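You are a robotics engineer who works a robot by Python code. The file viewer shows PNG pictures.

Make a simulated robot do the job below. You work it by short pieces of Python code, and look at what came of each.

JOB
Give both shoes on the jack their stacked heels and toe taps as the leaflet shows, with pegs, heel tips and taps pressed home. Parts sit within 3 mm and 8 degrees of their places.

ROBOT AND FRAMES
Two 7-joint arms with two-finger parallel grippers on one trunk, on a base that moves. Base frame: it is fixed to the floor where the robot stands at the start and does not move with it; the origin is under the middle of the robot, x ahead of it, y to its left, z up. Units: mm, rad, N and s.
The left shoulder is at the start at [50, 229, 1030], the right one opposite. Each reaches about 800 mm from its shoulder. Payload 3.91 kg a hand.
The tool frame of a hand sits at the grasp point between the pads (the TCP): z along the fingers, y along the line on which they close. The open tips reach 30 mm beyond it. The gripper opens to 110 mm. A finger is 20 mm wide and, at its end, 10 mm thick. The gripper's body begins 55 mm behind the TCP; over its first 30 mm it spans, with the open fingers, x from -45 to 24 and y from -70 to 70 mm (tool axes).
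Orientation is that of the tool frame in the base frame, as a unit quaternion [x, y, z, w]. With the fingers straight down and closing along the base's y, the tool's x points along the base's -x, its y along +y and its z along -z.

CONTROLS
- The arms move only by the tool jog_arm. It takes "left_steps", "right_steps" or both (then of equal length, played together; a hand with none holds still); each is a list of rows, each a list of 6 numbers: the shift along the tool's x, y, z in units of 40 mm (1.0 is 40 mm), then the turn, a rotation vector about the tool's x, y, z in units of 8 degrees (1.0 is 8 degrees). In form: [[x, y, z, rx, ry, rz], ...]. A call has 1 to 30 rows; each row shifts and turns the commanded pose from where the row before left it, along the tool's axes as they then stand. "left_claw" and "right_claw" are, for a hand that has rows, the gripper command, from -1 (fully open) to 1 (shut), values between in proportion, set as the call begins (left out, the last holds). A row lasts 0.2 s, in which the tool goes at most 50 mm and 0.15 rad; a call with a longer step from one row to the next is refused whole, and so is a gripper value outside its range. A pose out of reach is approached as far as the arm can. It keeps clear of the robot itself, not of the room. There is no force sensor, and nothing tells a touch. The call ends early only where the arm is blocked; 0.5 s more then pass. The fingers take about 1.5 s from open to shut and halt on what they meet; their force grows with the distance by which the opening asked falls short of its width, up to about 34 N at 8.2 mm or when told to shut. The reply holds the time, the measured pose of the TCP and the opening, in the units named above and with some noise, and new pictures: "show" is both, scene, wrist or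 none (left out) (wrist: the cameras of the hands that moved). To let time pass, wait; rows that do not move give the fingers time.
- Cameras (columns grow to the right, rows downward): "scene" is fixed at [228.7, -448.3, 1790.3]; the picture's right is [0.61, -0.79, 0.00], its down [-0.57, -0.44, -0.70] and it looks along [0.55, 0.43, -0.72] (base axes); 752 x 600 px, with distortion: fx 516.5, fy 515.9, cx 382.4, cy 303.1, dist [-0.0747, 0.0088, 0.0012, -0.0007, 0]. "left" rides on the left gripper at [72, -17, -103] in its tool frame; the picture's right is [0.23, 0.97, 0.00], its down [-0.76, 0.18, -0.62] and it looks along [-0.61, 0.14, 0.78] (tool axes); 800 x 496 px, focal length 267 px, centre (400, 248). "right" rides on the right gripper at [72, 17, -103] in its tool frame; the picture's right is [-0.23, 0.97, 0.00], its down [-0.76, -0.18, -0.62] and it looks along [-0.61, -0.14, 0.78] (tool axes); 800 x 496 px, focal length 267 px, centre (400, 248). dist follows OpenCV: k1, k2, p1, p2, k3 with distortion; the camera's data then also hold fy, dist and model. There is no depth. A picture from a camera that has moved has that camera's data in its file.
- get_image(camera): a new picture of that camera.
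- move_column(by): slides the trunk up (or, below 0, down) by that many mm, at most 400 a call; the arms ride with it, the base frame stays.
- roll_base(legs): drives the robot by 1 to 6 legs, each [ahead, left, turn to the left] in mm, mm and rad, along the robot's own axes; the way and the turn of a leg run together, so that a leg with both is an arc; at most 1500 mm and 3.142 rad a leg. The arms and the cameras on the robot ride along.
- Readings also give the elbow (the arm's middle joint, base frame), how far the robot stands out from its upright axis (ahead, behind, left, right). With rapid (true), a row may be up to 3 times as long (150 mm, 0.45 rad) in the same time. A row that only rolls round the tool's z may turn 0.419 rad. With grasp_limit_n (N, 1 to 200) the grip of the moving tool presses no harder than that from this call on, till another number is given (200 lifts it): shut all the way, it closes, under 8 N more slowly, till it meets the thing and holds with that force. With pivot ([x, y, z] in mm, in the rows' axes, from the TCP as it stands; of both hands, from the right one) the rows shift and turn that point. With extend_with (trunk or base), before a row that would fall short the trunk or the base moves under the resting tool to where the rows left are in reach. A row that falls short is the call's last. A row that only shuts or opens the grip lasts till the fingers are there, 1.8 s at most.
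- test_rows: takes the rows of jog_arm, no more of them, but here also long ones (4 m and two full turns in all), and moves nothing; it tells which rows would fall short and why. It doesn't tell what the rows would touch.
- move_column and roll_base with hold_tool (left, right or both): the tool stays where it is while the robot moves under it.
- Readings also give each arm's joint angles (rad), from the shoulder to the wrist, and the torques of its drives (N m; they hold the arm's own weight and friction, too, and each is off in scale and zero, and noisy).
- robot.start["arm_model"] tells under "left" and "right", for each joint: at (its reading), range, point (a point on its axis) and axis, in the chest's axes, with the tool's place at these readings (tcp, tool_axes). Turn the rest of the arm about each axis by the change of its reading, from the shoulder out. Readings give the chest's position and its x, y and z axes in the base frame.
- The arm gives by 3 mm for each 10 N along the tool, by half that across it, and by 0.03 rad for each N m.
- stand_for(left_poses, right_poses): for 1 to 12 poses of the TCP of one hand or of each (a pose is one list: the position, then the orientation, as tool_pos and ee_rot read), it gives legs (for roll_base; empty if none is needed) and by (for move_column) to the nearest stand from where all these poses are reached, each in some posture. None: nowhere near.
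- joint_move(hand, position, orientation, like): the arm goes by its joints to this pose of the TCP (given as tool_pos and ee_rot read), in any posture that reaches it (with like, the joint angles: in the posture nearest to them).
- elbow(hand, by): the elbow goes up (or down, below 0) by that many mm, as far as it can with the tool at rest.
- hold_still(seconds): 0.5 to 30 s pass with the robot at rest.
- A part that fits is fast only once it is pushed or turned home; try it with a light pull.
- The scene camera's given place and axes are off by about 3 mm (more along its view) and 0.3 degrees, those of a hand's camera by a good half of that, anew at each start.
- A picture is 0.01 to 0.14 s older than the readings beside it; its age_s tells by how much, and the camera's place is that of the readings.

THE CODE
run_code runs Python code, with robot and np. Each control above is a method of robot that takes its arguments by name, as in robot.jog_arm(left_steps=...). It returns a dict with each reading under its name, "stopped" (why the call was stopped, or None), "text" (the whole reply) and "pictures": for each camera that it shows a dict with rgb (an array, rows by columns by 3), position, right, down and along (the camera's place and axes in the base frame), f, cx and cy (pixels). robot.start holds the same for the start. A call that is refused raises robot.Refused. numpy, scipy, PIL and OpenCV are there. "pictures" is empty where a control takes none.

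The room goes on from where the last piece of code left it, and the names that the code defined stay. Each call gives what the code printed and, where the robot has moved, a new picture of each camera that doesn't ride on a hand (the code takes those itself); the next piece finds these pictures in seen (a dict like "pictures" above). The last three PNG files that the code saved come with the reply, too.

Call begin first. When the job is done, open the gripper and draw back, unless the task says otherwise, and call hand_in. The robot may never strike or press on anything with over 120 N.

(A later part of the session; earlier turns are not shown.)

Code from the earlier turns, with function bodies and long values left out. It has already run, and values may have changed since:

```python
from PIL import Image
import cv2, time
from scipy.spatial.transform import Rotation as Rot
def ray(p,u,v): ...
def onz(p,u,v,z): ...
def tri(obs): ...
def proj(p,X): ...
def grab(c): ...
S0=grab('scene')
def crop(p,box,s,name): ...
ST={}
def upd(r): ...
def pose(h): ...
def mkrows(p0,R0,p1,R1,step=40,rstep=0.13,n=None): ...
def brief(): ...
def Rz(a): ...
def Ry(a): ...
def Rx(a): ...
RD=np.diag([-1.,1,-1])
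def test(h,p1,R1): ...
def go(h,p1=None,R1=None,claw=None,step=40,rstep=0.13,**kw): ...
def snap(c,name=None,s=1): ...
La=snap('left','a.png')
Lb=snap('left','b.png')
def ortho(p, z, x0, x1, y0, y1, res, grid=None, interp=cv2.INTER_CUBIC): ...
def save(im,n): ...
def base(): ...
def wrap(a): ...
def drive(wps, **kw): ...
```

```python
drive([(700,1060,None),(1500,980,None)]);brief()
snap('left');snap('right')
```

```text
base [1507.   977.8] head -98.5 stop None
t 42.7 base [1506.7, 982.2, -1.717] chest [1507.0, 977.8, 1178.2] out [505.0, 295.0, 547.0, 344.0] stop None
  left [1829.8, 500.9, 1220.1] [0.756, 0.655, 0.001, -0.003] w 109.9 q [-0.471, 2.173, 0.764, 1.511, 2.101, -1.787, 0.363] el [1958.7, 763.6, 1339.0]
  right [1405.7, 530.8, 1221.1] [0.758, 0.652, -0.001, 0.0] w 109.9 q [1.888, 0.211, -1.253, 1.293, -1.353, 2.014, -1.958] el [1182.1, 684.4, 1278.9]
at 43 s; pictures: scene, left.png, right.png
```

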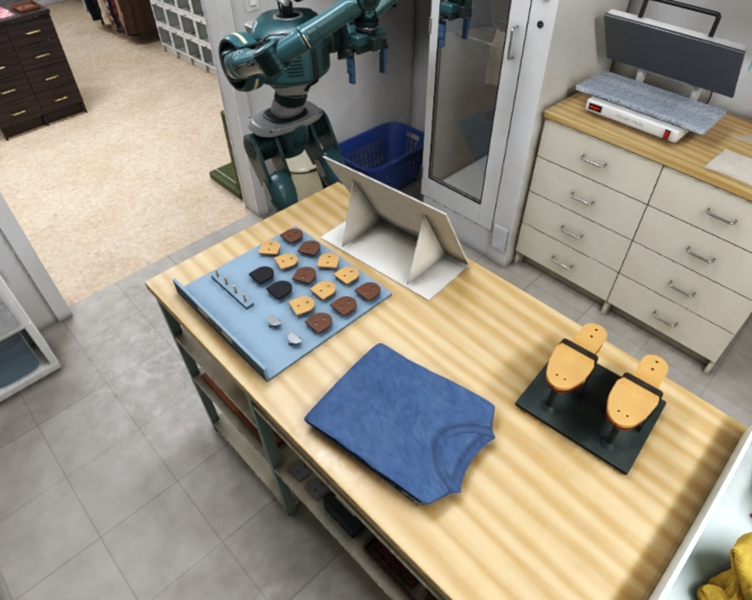

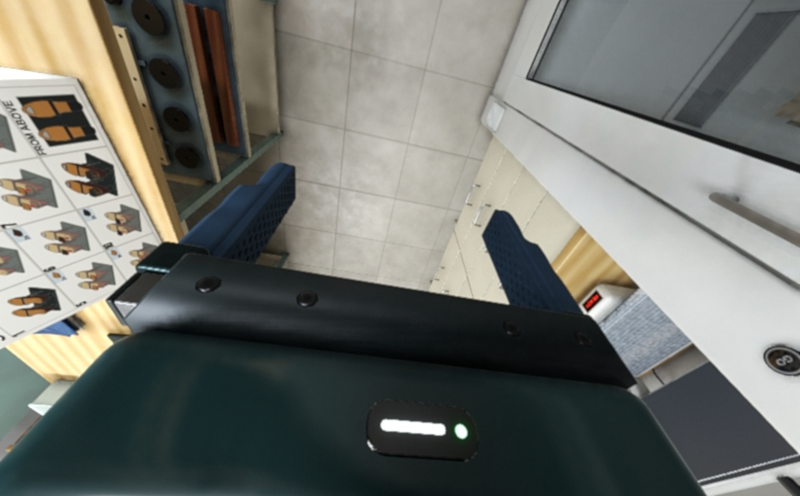

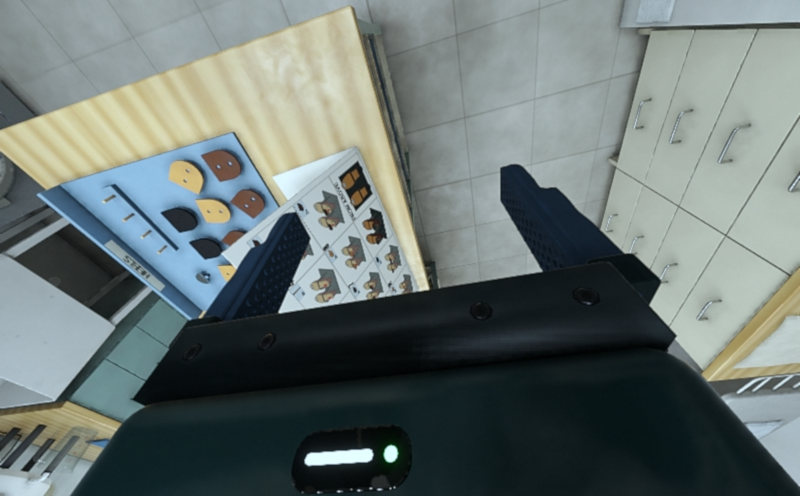

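```python
L1=grab('left');R1=grab('right')
print('bottom +y',tri([(L1,77,78),(R1,359,148)]))
print('top +y',tri([(S0,324,157),(R1,224,252)]))
print('table corner FL',tri([(S0,338,183),(R1,352,6)]))
print('table corner NL',tri([(S0,146,284),(R1,-3,133)]))
print('mat corner',tri([(S0,296,226),(R1,234,132)]))
drive([(1620,880,None),(1660,700,172.7),(1720,100,None)]);brief()
snap('left');snap('right')
```

```text
bottom +y (array([1300.59,  473.69,  812.13]), [0.03, 0.03])
top +y (array([1139.66,  473.88, 1051.59]), [5.67, 5.67])
table corner FL (array([1381.46,  656.37,  771.32]), [4.59, 4.59])
table corner NL (array([647.93, 749.61, 773.67]), [3.69, 3.69])
mat corner (array([1092.59,  578.59,  791.11]), [5.63, 5.63])
base [1641.5  768.6] head -98.5 stop stopped in leg 2: the robot was blocked (the scanner: something stands in the base's way); the commanded pose is now the measured one
t 49.8 base [1640.1, 771.6, -1.724] chest [1641.5, 768.6, 1177.8] out [505.0, 295.0, 546.0, 345.0] stop stopped in leg 2: the robot was blocked (the scanner: something stands in the base's way); the commanded pose is now the measured one
  left [1965.1, 289.4, 1221.9] [0.756, 0.655, 0.001, -0.002] w 109.9 q [-0.471, 2.173, 0.764, 1.511, 2.101, -1.787, 0.363] el [2091.7, 549.9, 1338.0]
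  right [1540.0, 319.0, 1222.2] [0.758, 0.652, 0.0, 0.0] w 109.9 q [1.888, 0.211, -1.253, 1.293, -1.353, 2.014, -1.958] el [1317.3, 471.8, 1280.2]
at 50 s; pictures: scene, left.png, right.png
```

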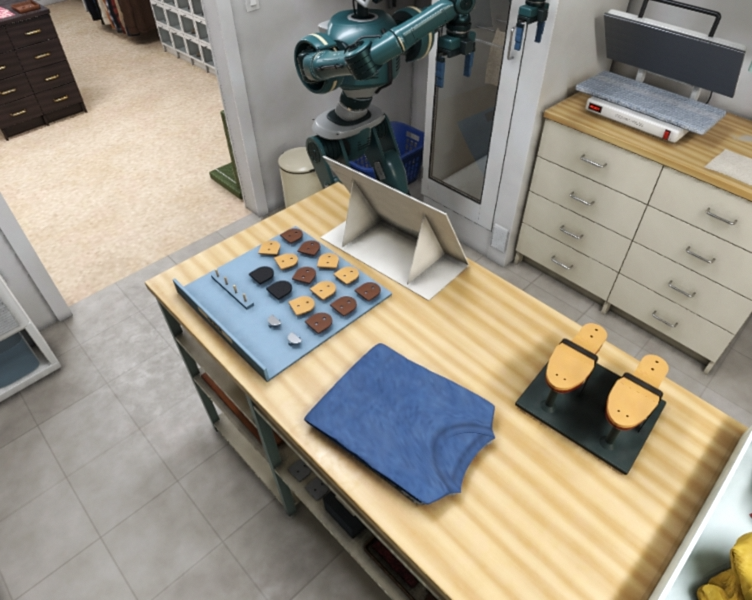

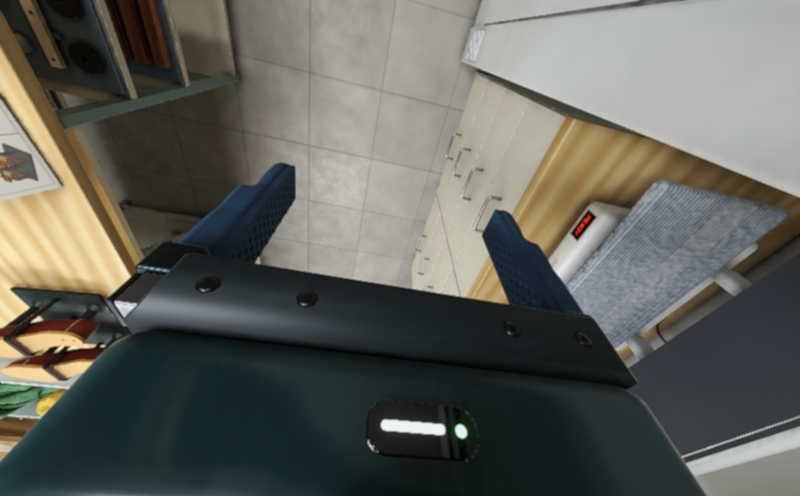

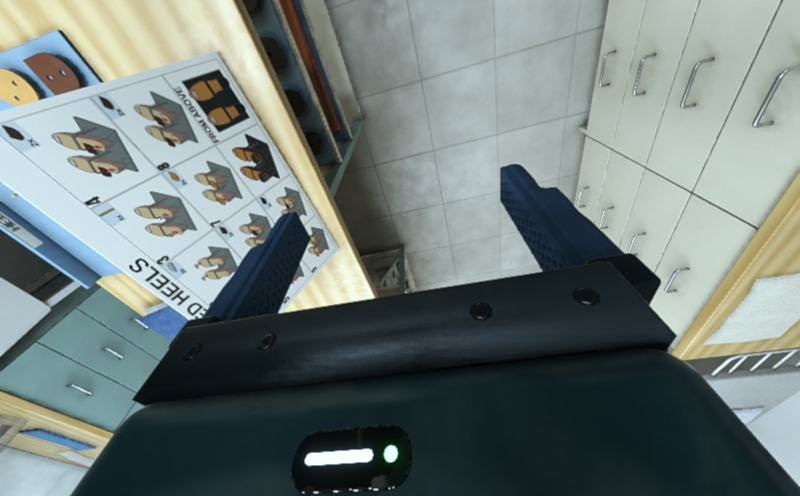

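```python
drive([(1660,920,172.7),(1760,880,None),(1720,150,None)]);brief()
snap('left');snap('right')
```

```text
base [1705.3  152.4] head 171.5 stop None
t 62.4 base [1707.8, 156.2, 2.994] chest [1705.3, 152.4, 1178.3] out [505.0, 295.0, 546.0, 345.0] stop None
  left [1225.6, -170.4, 1221.0] [0.997, -0.072, 0.002, -0.001] w 109.9 q [-0.471, 2.173, 0.764, 1.511, 2.101, -1.787, 0.363] el [1489.4, -297.4, 1338.3]
  right [1254.6, 254.1, 1223.3] [0.997, -0.074, -0.001, 0.0] w 109.9 q [1.888, 0.211, -1.253, 1.293, -1.353, 2.014, -1.958] el [1408.0, 476.9, 1282.2]
at 62 s; pictures: scene, left.png, right.png
```

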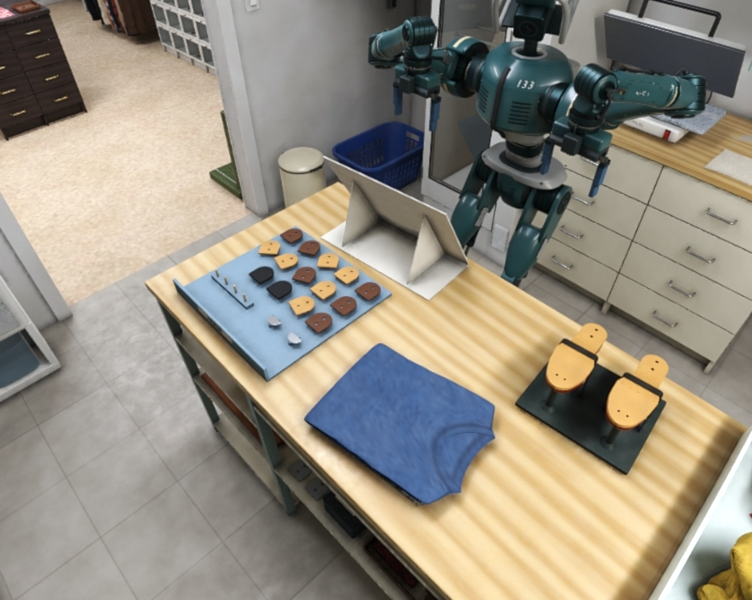

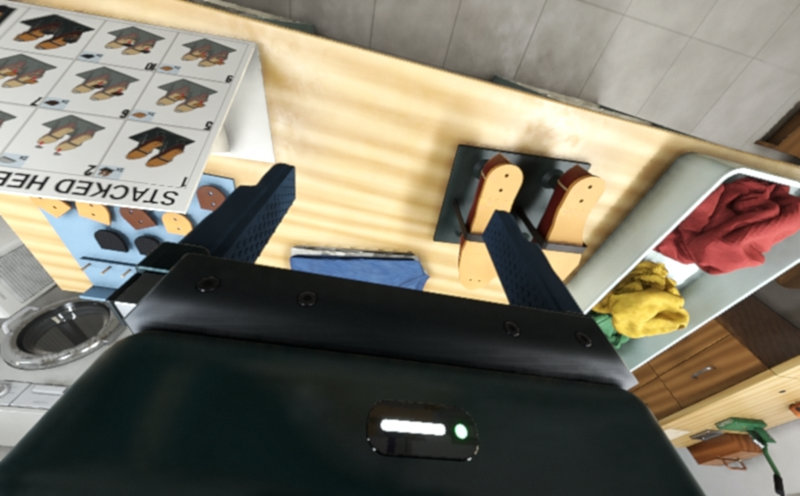

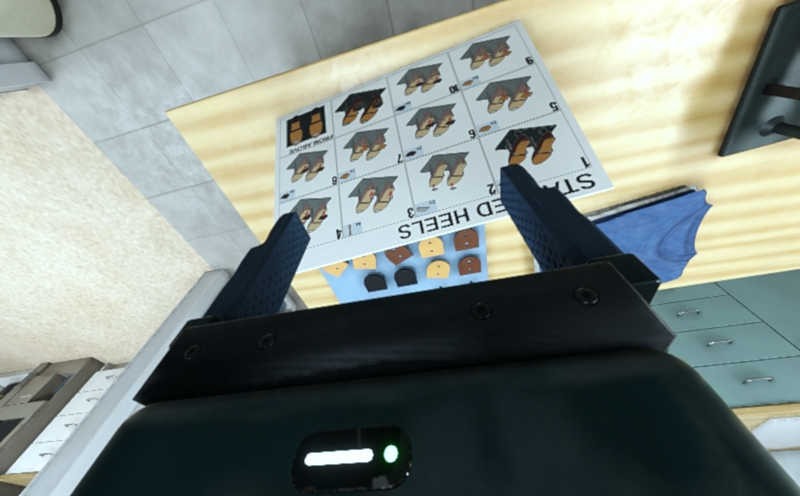

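```python
L2=grab('left');R2=grab('right')
TL,e=tri([(L2,188,214),(R2,612,187),(S0,446,214)]);print(TL,e)
BL,e=tri([(L2,257,41),(R2,519,20),(S0,468,265)]);print(BL,e)
BR,e=tri([(R2,277,117),(L1,77,78),(R1,359,148)]);print(BR,e)
TR=TL+BR-BL;print(TR,np.linalg.norm(BR-BL),np.linalg.norm(TL-BL))
lu=(BR-BL)/np.linalg.norm(BR-BL);lv=(BL-TL);lv-=lu*(lv@lu);lv/=np.linalg.norm(lv);ln=np.cross(lv,lu);print(lu,lv,ln)
def rect(p,O,eu,ev,u0,u1,v0,v1,res,interp=cv2.INTER_CUBIC):
    U,V=np.meshgrid(np.arange(u0,u1,res),np.arange(v0,v1,res))
    P=O+U[...,None]*eu+V[...,None]*ev
    uv=proj(p,P.reshape(-1,3));zz=(P.reshape(-1,3)-p['position'])@p['along'];uv[zz<1]=-10
    uv=uv.reshape(U.shape+(2,)).astype(np.float32)
    return cv2.remap(np.ascontiguousarray(p['rgb']),uv[...,0],uv[...,1],interp)
save(rect(R2,TL,lu,lv,-10,440,-10,320,0.35),'a.png')
save(rect(L2,TL,lu,lv,-10,440,-10,320,0.35),'b.png')
```

```text
[1120.53   58.77 1057.18] [6.05, 1.66, 6.34]
[1274.74   53.2   789.07] [7.06, 1.79, 5.95]
[1299.8   472.71  809.88] [1.35, 1.24, 0.48]
[1145.59  478.28 1077.99] 420.775184332245 309.3380422219187
[0.06 1.   0.05] [ 0.5   0.01 -0.87] [ 0.86 -0.08  0.5 ]
at 62 s; pictures: a.png, b.png
```

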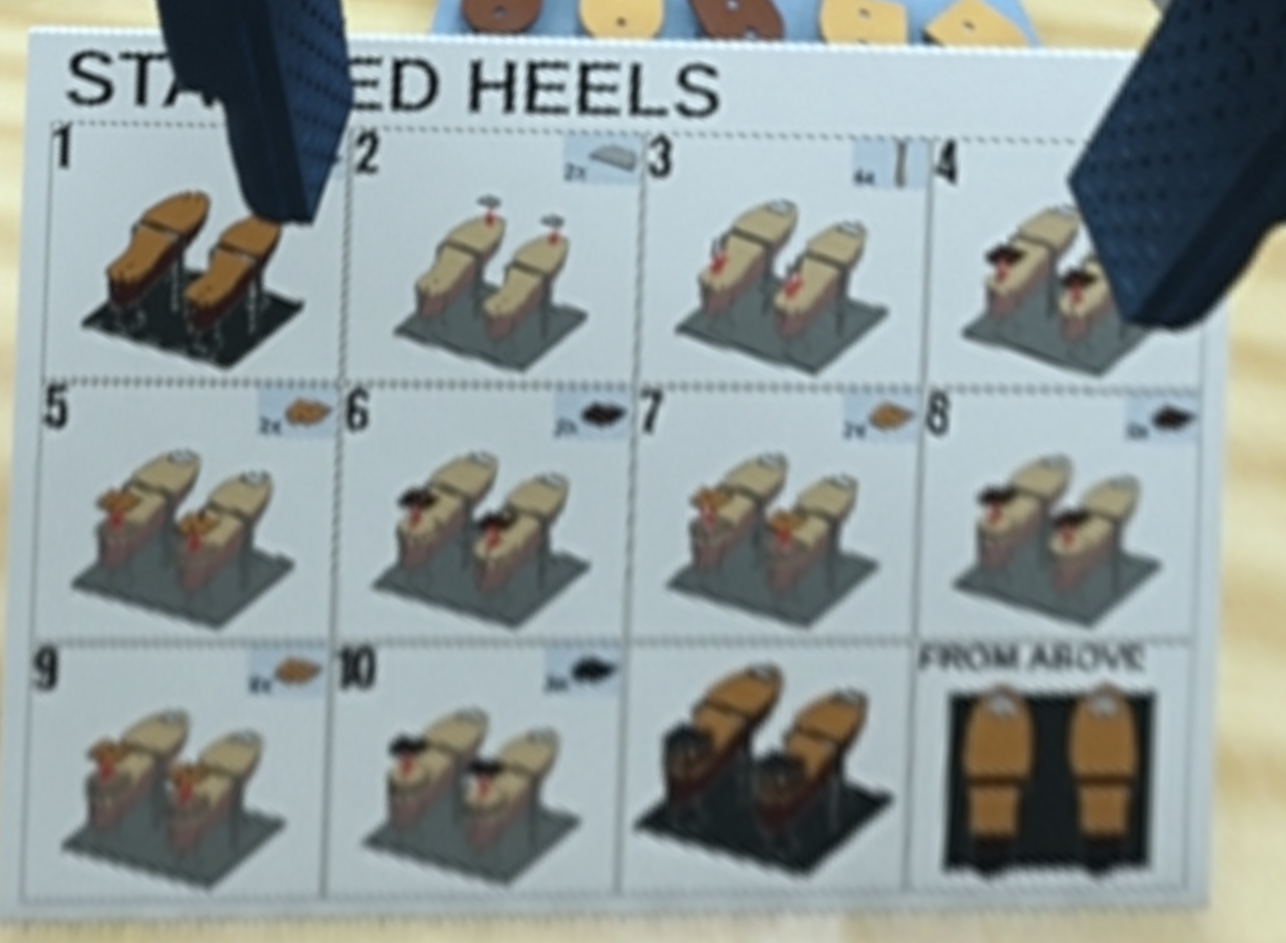

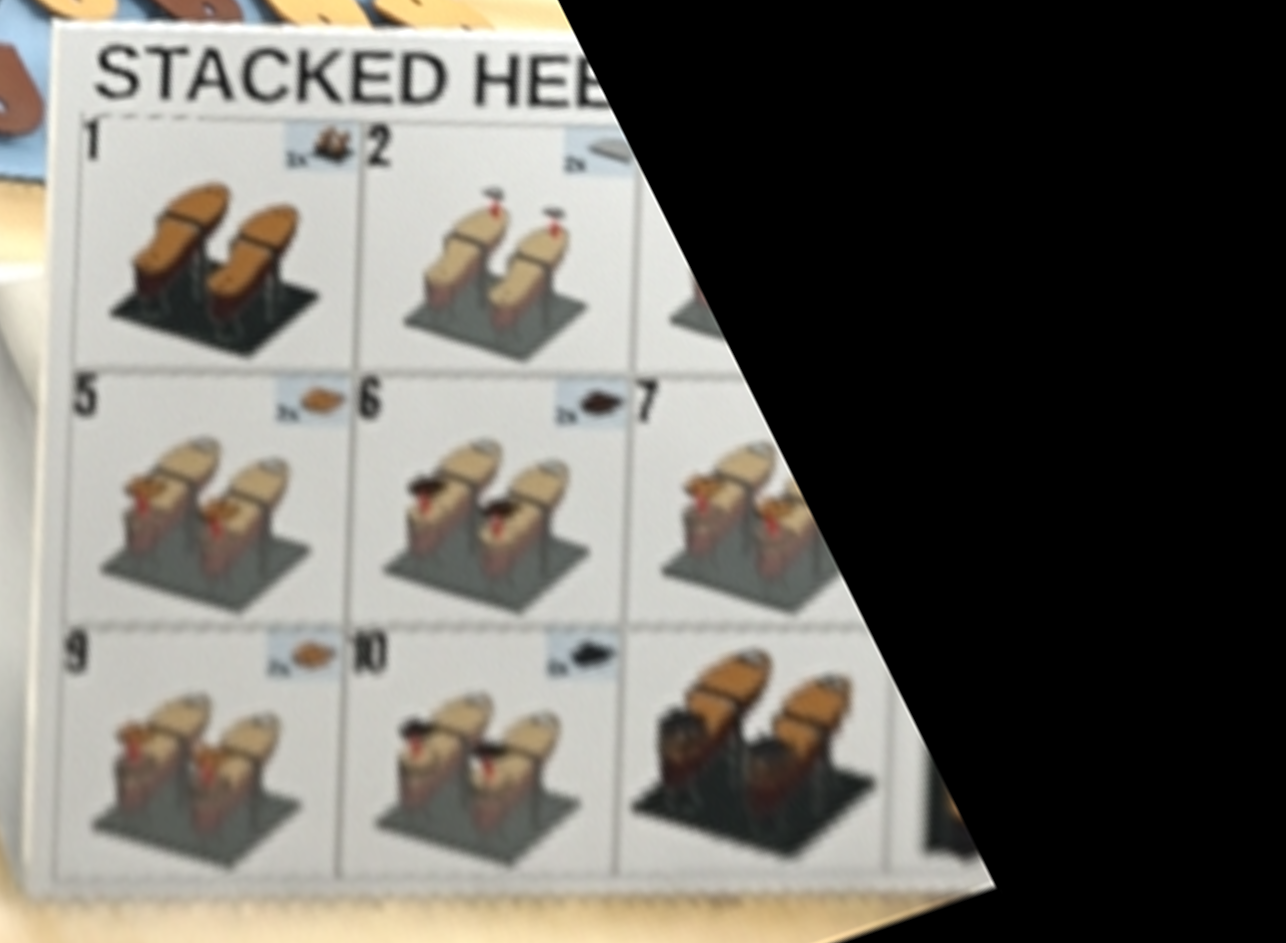

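```python
CAM={'left':np.array([72,-17,-103.]),'right':np.array([72,17,-103.])}
lu=np.array([0.06,0.998,0]);lu/=np.linalg.norm(lu);lv=np.array([0.5*lu[1],-0.5*lu[0],-0.866]);lv/=np.linalg.norm(lv);ln=np.cross(lv,lu)
LO=np.array([1120,58,1056.])
Rl=Rz(176.5)@Ry(-45)@RD;print(Rl,ln)
def lpose(u,v,d=200): 
    c=LO+u*lu+v*lv+d*ln;return c-Rl@CAM['right']
for uv in [(110,90),(310,90),(310,220),(110,220)]:
    print(uv,lpose(*uv),test('right',lpose(*uv),Rl)['text'])
```

```text
[[ 0.71 -0.06 -0.71]
 [-0.04 -1.    0.04]
 [-0.71  0.   -0.71]] [ 0.86 -0.05  0.5 ]
(110, 90) [1221.94  179.23 1056.14] every row is in reach
(310, 90) [1233.94  378.87 1056.14] every row is in reach
(310, 220) [1298.82  374.97  943.56] every row is in reach
(110, 220) [1286.82  175.33  943.56] every row is in reach
at 62 s; pictures: scene
```

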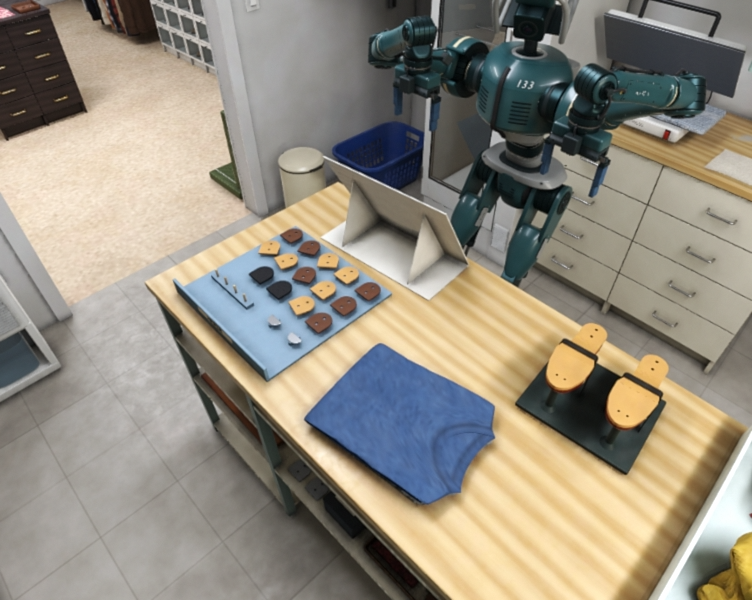

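```python
LP={}
go('right',lpose(130,90),Rl);LP[0]=snap('right','c.png')
save(rect(LP[0],LO,lu,lv,0,230,20,210,0.2),'a.png')
go('right',lpose(330,90),Rl);LP[1]=grab('right')
save(rect(LP[1],LO,lu,lv,200,430,20,210,0.2),'b.png')
```

```text
right at [1225.6  198.5 1054.9] err [ 2.46 -0.69 -1.24] rot err deg 0.19 w 109.9
right at [1233.2  398.8 1055.8] err [-1.94 -0.03 -0.34] rot err deg 0.25 w 109.9
at 66 s; pictures: scene, c.png, a.png, b.png
```

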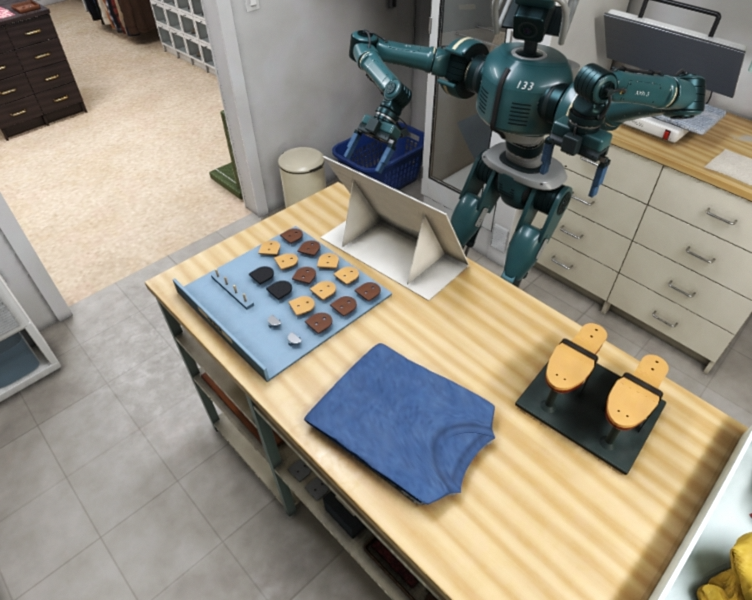

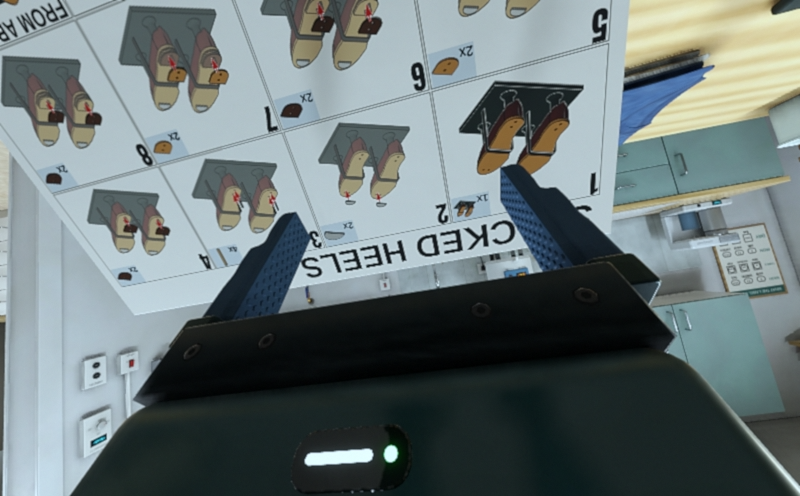

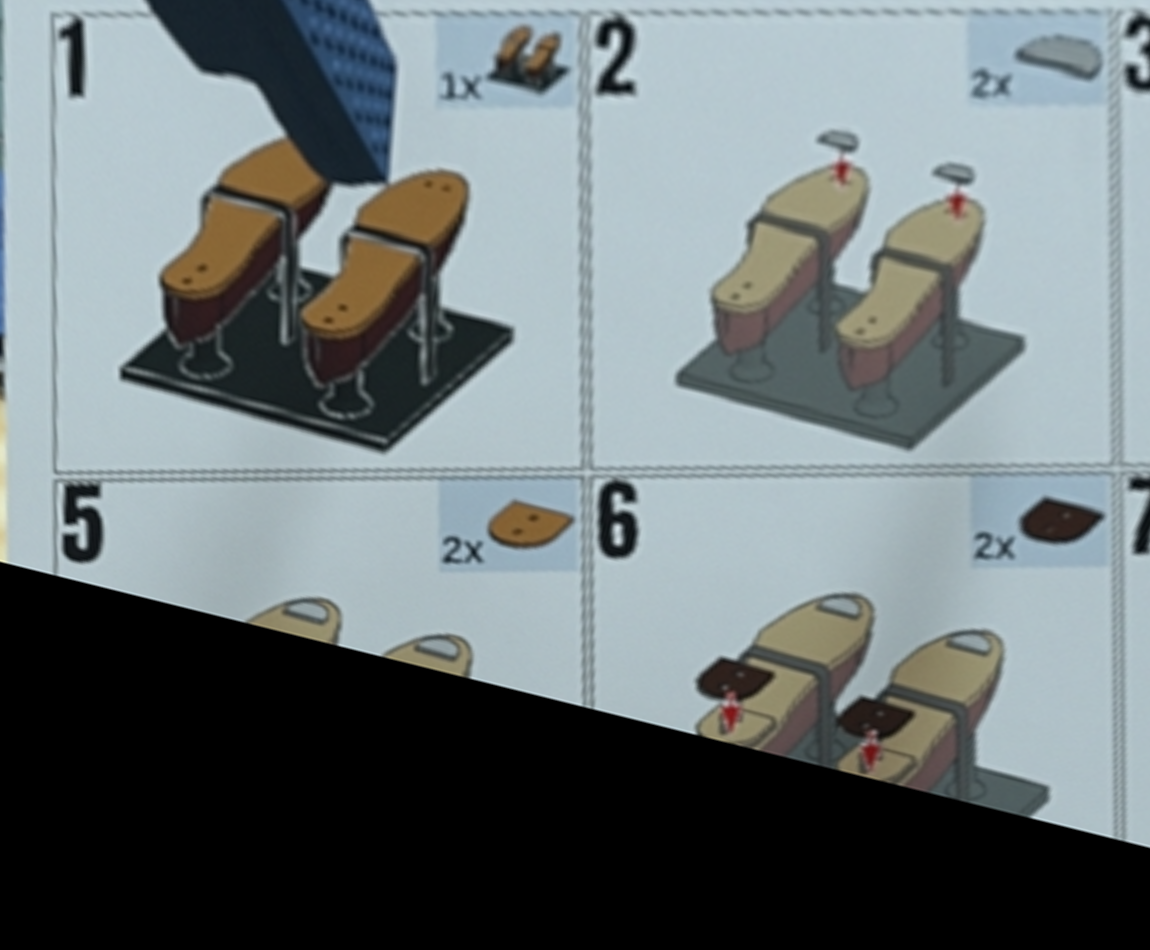

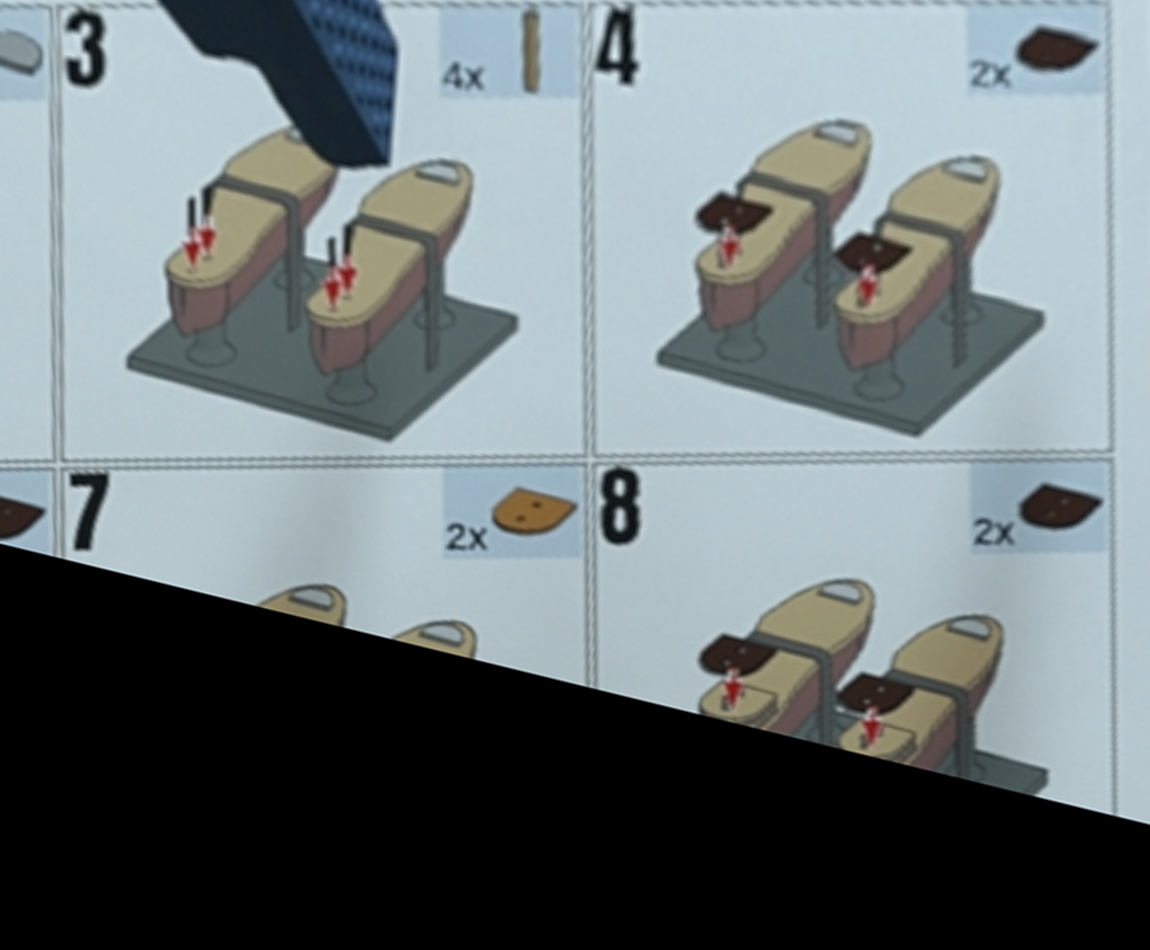

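```python
go('right',lpose(330,230),Rl);LP[2]=grab('right')
save(rect(LP[2],LO,lu,lv,200,430,130,320,0.2),'a.png')
go('right',lpose(130,230),Rl);LP[3]=grab('right')
save(rect(LP[3],LO,lu,lv,0,230,130,320,0.2),'b.png')
go('right',[1330,250,1220],Rz(172.7)@RD)
```

```text
right at [1303.8  394.2  933.5] err [-1.22 -0.43 -1.4 ] rot err deg 0.09 w 109.9
right at [1293.4  195.8  936.8] err [0.39 0.81 1.9 ] rot err deg 0.19 w 109.9
right at [1333.2  249.1 1218.6] err [ 3.2 -0.9 -1.4] rot err deg 0.47 w 109.9
at 71 s; pictures: scene, a.png, b.png
```

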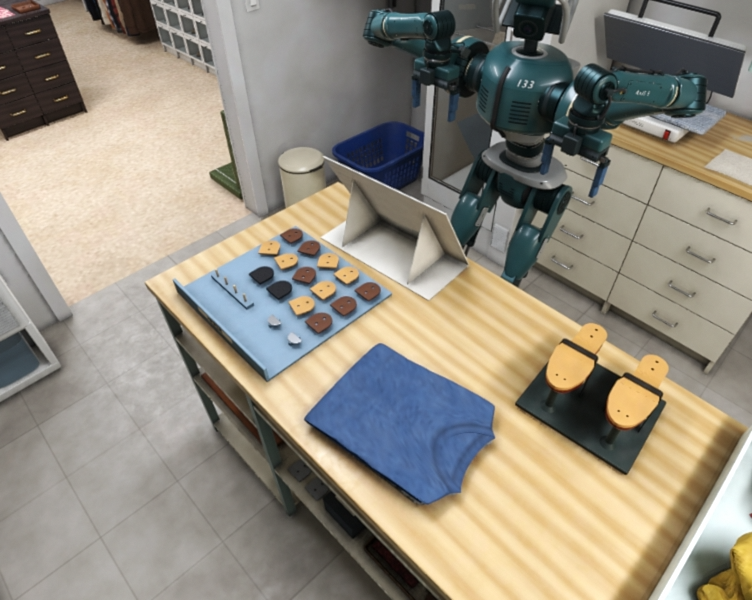

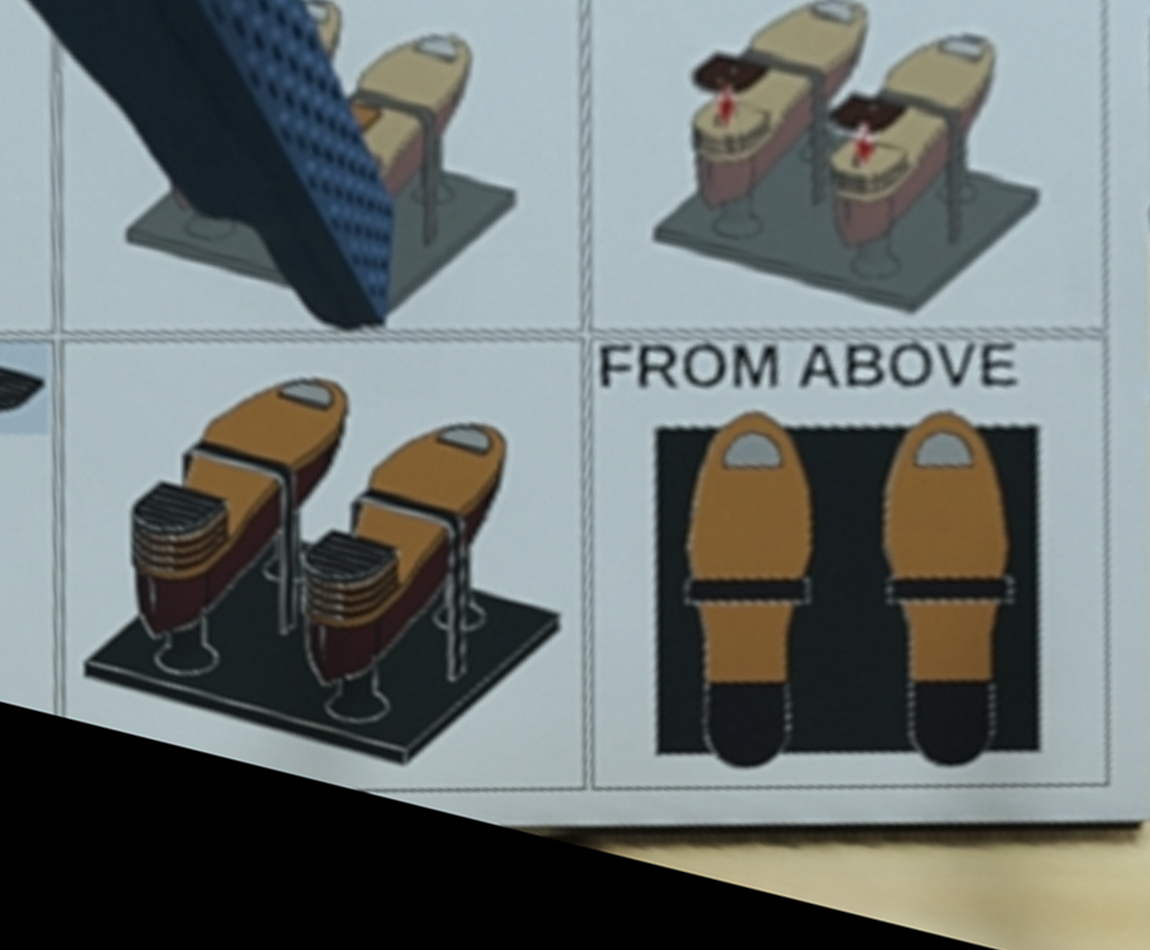

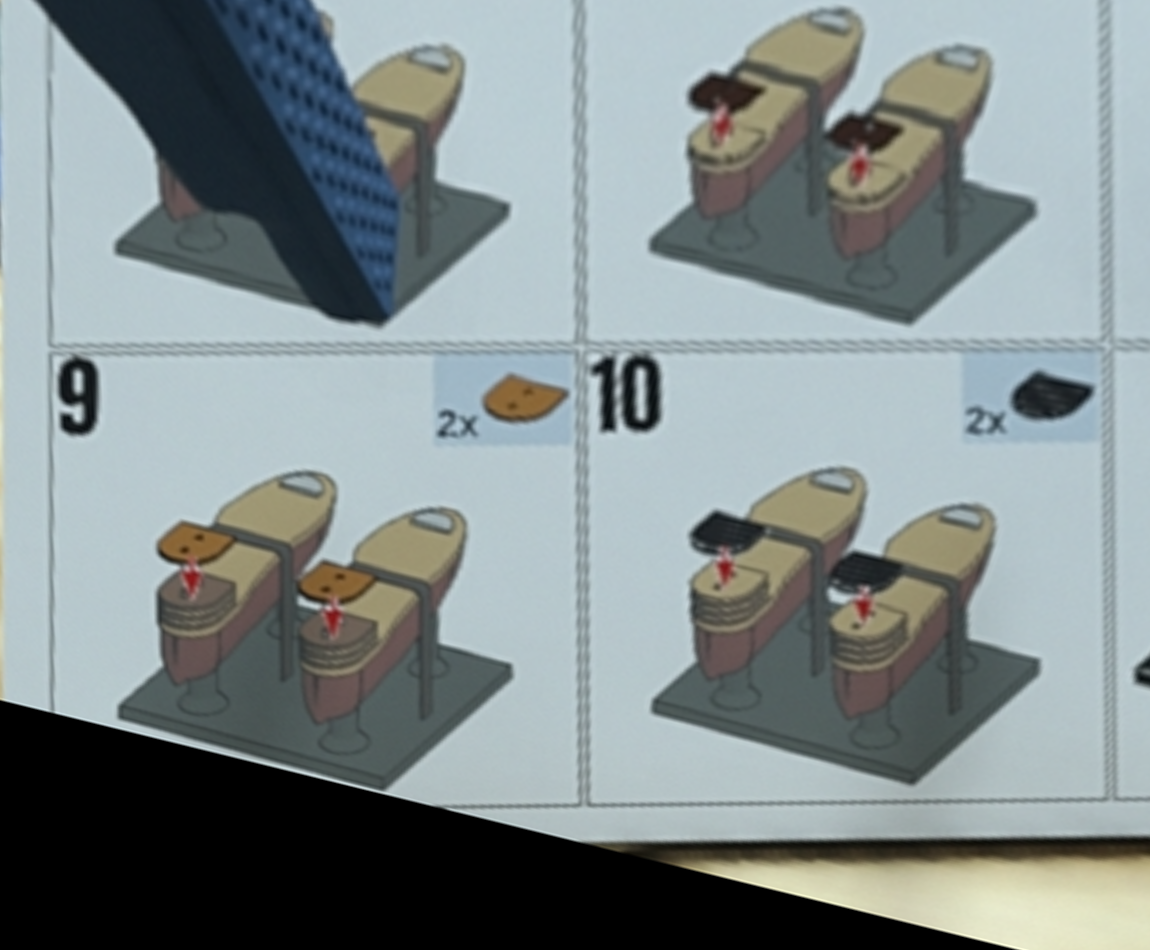

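```python
drive([(1640,-440,172.7)])
for i in range(4):
    r=upd(robot.hold_still(seconds=0.5))
    for h in('right',):
        g=robot.get_image(camera=h);c=g['pictures'][h];p,R=pose(h)
        C=np.array([c['right'],c['down'],c['along']]).T
        print(p,ST[h+'_ee_rot'],c['position'],R.T@(c['position']-p),np.round(R.T@C,4).ravel().tolist())
print(g['text'],g['taken'])
brief();L3=snap('left');R3=snap('right')
```

```text
base [1643.4 -436.6] head 173.0 stop None
[1267.8 -351.4 1218.3] [0.999, -0.048, -0.003, 0.0] [1338.8 -374.5 1321.1] [  72.27   16.22 -103.23] [-0.2285, -0.7607, -0.6075, 0.9736, -0.1803, -0.1405, -0.0026, -0.6236, 0.7818]
[1267.8 -351.4 1218.3] [0.999, -0.048, -0.003, 0.0] [1338.8 -374.5 1321.1] [  72.27   16.22 -103.23] [-0.2285, -0.7606, -0.6075, 0.9736, -0.1803, -0.1405, -0.0027, -0.6236, 0.7817]
[1267.8 -351.4 1218.3] [0.999, -0.048, -0.003, 0.0] [1338.8 -374.5 1321.1] [  72.27   16.22 -103.23] [-0.2285, -0.7607, -0.6075, 0.9736, -0.1803, -0.1406, -0.0026, -0.6236, 0.7818]
[1267.8 -351.4 1218.3] [0.999, -0.048, -0.003, 0.0] [1338.8 -374.5 1321.1] [  72.27   16.22 -103.23] [-0.2285, -0.7607, -0.6075, 0.9736, -0.1802, -0.1406, -0.0026, -0.6236, 0.7817]
taken 
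t 79.2 base [1643.2, -437.8, 3.016] chest [1643.5, -437.1, 1179.9] out [471.0, 295.0, 546.0, 380.0] stop None
  left [1173.2, -773.4, 1221.1] [0.998, -0.059, 0.002, -0.001] w 109.9 q [-0.469, 2.171, 0.759, 1.515, 2.103, -1.782, 0.363] el [1438.7, -891.0, 1338.3]
  right [1267.8, -351.4, 1218.3] [0.999, -0.048, -0.003, 0.0] w 109.9 q [2.066, 0.363, -1.433, 1.644, -1.075, 1.824, -1.787] el [1375.5, -80.6, 1322.1]
at 79 s; pictures: scene, left.png, right.png
```

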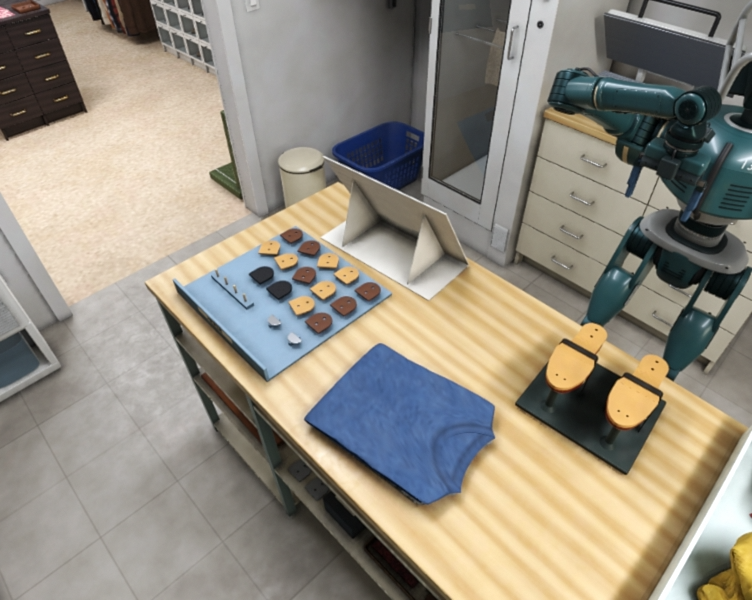

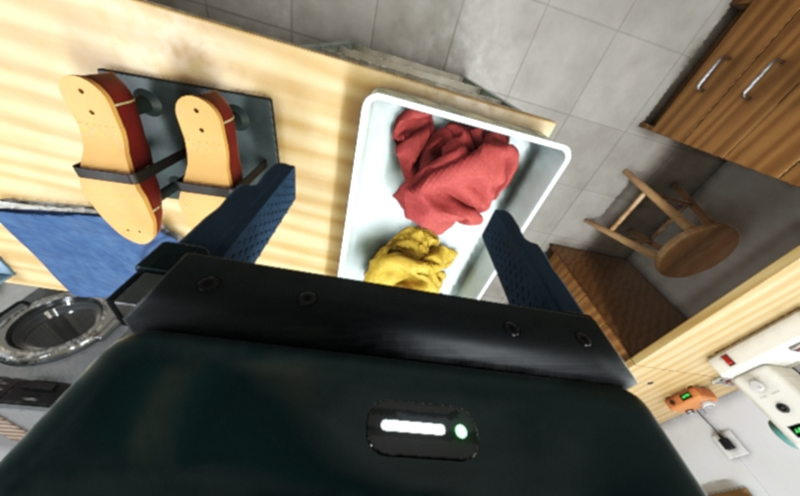

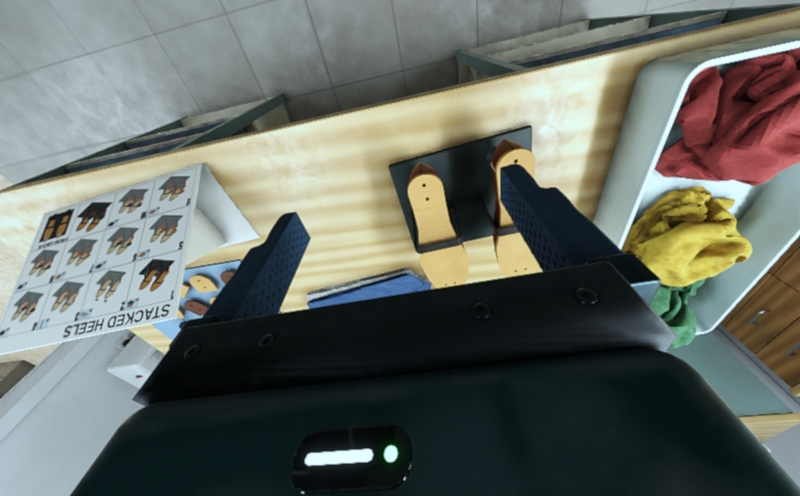

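```python
print(tri([(L3,82,93),(R3,424,185),(S0,500+578/6,310+120/6)]))
print(tri([(L3,92,112),(R3,427,199),(S0,500+548/6,310+158/6)]))
print(tri([(L3,196,111),(R3,517,161),(S0,500+941/6,310+311/6)]))
print(tri([(L3,202,130),(S0,500+915/6,310+355/6)]))
print('toe',tri([(L3,139,234),(S0,500+388/6,310+414/6)]))
print('jack corner',tri([(L3,272,98),(R3,531,126),(S0,666,402)]))
print('bin corner',tri([(L3,375,91),(R3,647,62)]), tri([(L3,345,230),(S0,700,510)]))
print('table corner', onz(L3,555,122,780))
```

```text
(array([1138.12, -354.71,  913.97]), [6.12, 4.44, 9.34])
(array([1113.04, -352.84,  913.57]), [5.86, 4.11, 9.32])
(array([1131.21, -499.5 ,  914.26]), [6.96, 1.67, 7.68])
(array([1104.75, -499.08,  915.04]), [7.0, 7.0])
toe (array([ 931.55, -360.78,  953.75]), [6.7, 6.7])
jack corner (array([1136.25, -561.51,  805.  ]), [5.53, 1.68, 6.86])
bin corner (array([1174.08, -733.29,  811.03]), [4.77, 4.77]) (array([ 897.  , -689.21,  839.64]), [6.56, 6.56])
table corner [ 1152.07 -1072.41   780.  ]
at 79 s; pictures: none, as the robot has not moved
```

```python
drive([(1500,-440,None)])
RF=Rz(178)@RD
go('right',[1100,-420,1040],RF);brief()
R4=snap('right',s=2)
```

```text
base [1501.2 -440.5] head 173.1 stop None
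right at [1099.3 -419.3 1040.9] err [-0.7  0.7  0.9] rot err deg 0.38 w 109.9
t 82.3 base [1499.1, -439.7, 3.018] chest [1501.1, -441.2, 1179.9] out [471.0, 295.0, 547.0, 321.0] stop None
  left [1032.5, -777.4, 1221.0] [0.998, -0.058, 0.001, -0.001] w 109.9 q [-0.469, 2.171, 0.759, 1.517, 2.101, -1.78, 0.365] el [1297.8, -895.3, 1338.7]
  right [1099.3, -419.3, 1040.9] [1.0, -0.016, -0.003, 0.0] w 109.9 q [1.833, 0.192, -1.702, 1.684, -1.33, 1.464, -1.766] el [1189.6, -133.8, 1258.0]
at 82 s; pictures: scene, right.png
```

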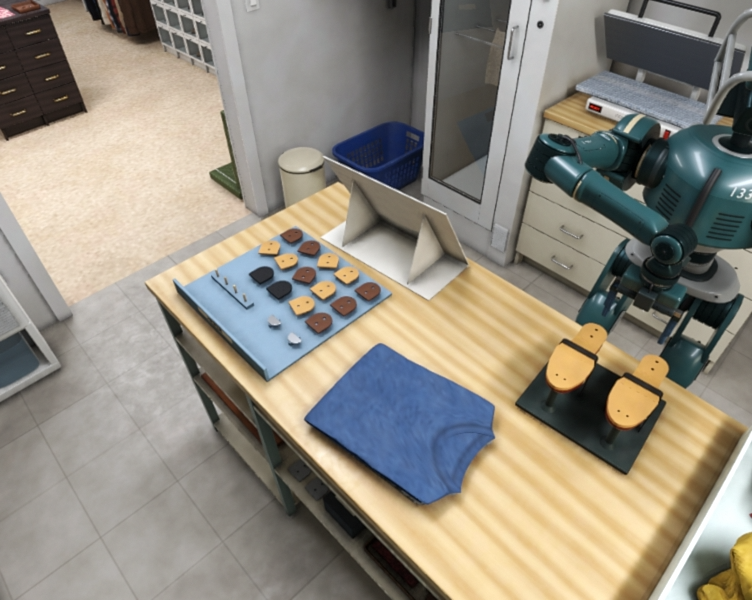

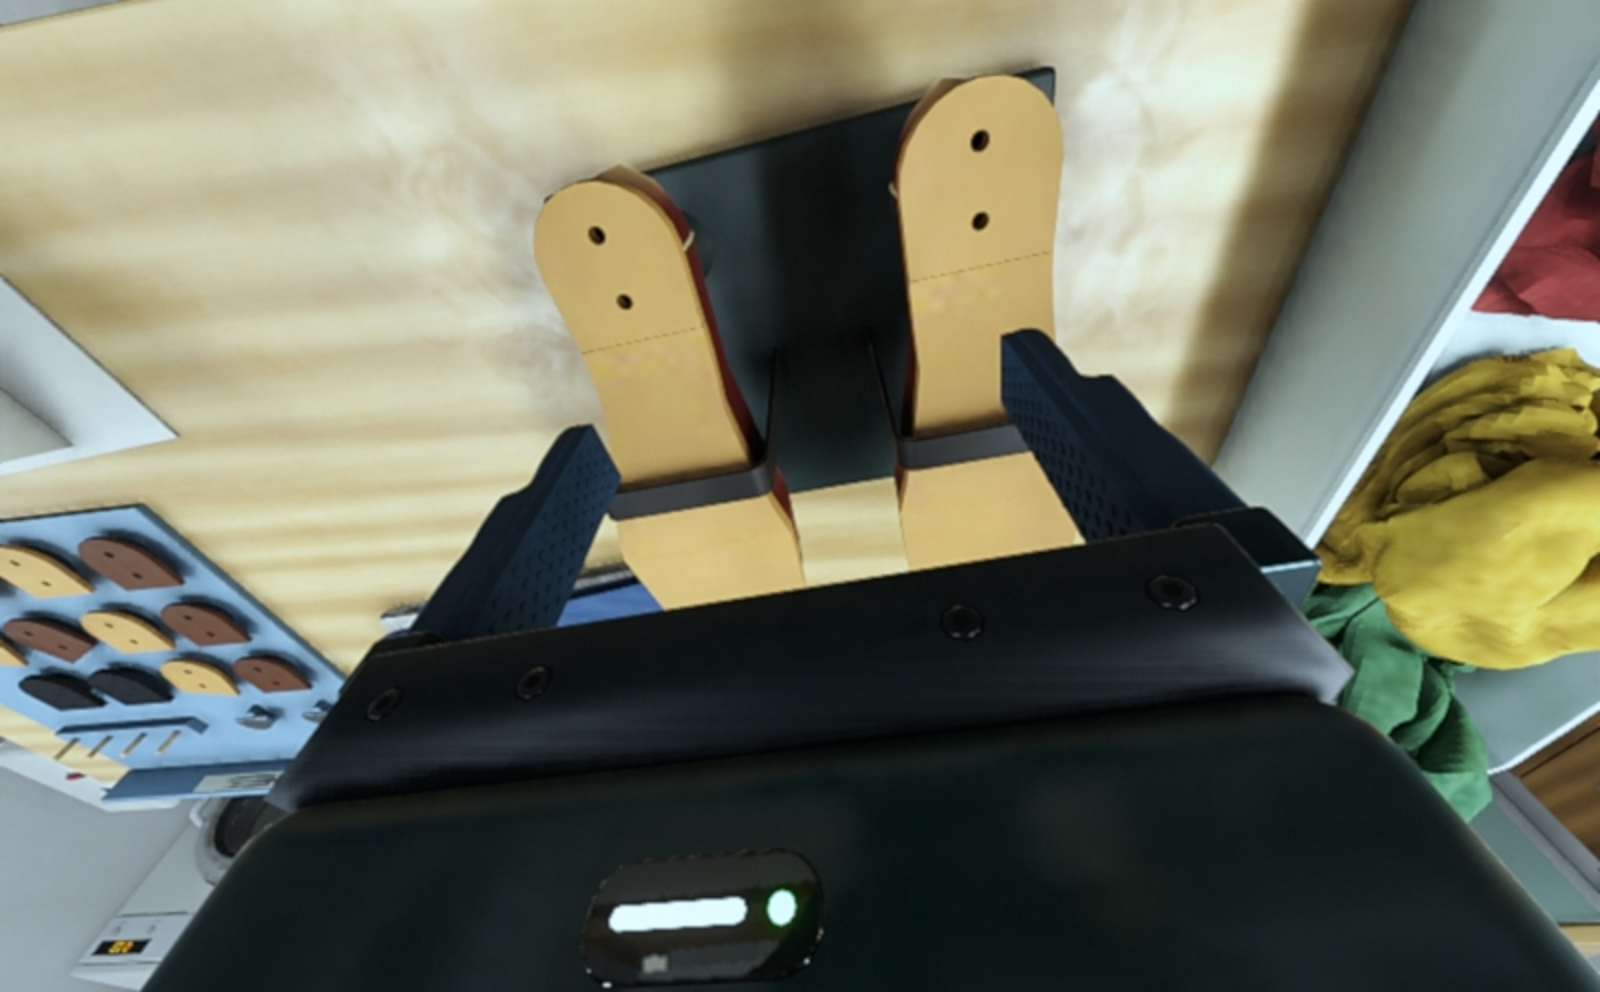

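```python
SH=[]
def shot(h,tag=None):
    p=grab(h);p['tp'],p['tR']=pose(h);p['h']=h;p['tag']=tag;p['w']=ST[h+'_grip_width'];SH.append(p);return p
def reach(h,p,R): return 'every row is in reach' in test(h,p,R)['text']
_go=go
def go(h,p1=None,R1=None,claw=None,step=40,rstep=0.13,quiet=False,**kw):
    p0,R0=pose(h)
    p1=p0 if p1 is None else np.array(p1,float);R1=R0 if R1 is None else R1
    rows=mkrows(p0,R0,p1,R1,step,rstep)
    while rows:
        a={h+'_steps':rows[:30]};rows=rows[30:]
        if claw is not None:a[h+'_claw']=claw
        r=upd(robot.jog_arm(**a,**kw))
        if r['stopped']: print('STOP',r['stopped']);break
    p,R=pose(h)
    if not quiet: print(h,'at',p,'err',p-p1,'rot err deg %.2f'%np.degrees(Rot.from_matrix(R1.T@R).magnitude()),'w',ST[h+'_grip_width'])
    return r
def calset(h,lst):
    for (x,y,z,yaw,pit,rol) in lst:
        R=Rz(yaw)@Ry(pit)@Rx(rol)@RD
        if not reach(h,[x,y,z],R): print('skip',x,y,z,yaw,pit,rol);continue
        r=go(h,[x,y,z],R,quiet=True)
        if r['stopped']: break
        upd(robot.hold_still(seconds=0.5));shot(h,'cal')
shot('right','cal')
calset('right',[(1100,-355,1010,178,0,0),(1100,-500,1010,178,0,0),(1110,-430,1030,230,0,0),(1110,-430,1030,268,0,0),(1110,-430,1030,135,0,0),(1120,-430,1030,95,0,0),(1090,-430,1030,178,-25,0),(1000,-430,1050,178,-20,0),(960,-360,1030,178,-10,0),(980,-490,1030,190,-15,0),(1000,-420,1040,230,-10,0),(1050,-420,1120,178,-15,0),(1100,-420,1030,178,15,0),(1100,-420,1040,178,0,20),(1100,-420,1040,178,0,-20)])
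print(len(SH));brief()
def sheet(ps,name,cols=4,s=0.5,box=None):
    ims=[]
    for p in ps:
        a=p['rgb'] if isinstance(p,dict) else p
        if box: a=a[box[1]:box[3],box[0]:box[2]]
        ims.append(cv2.resize(np.ascontiguousarray(a),None,fx=s,fy=s,interpolation=cv2.INTER_AREA if s<1 else cv2.INTER_CUBIC))
    while len(ims)%cols: ims.append(np.zeros_like(ims[0]))
    save(np.vstack([np.hstack(ims[i:i+cols]) for i in range(0,len(ims),cols)]),name)
sheet(SH,'a.png',box=(0,0,800,350))
```

```text
skip 1110 -430 1030 268 0 0
15
t 111.6 base [1499.1, -439.7, 3.018] chest [1500.3, -442.5, 1178.2] out [471.0, 295.0, 546.0, 295.0] stop None
  left [1032.4, -777.5, 1220.7] [0.998, -0.058, 0.002, -0.001] w 109.9 q [-0.468, 2.175, 0.761, 1.511, 2.105, -1.784, 0.361] el [1297.9, -895.3, 1338.8]
  right [1101.0, -420.5, 1040.6] [0.984, -0.018, 0.003, -0.176] w 109.9 q [1.96, -0.052, -1.868, 1.506, -1.222, 1.646, -1.777] el [1189.6, -207.7, 1289.7]
at 112 s; pictures: scene, a.png
```

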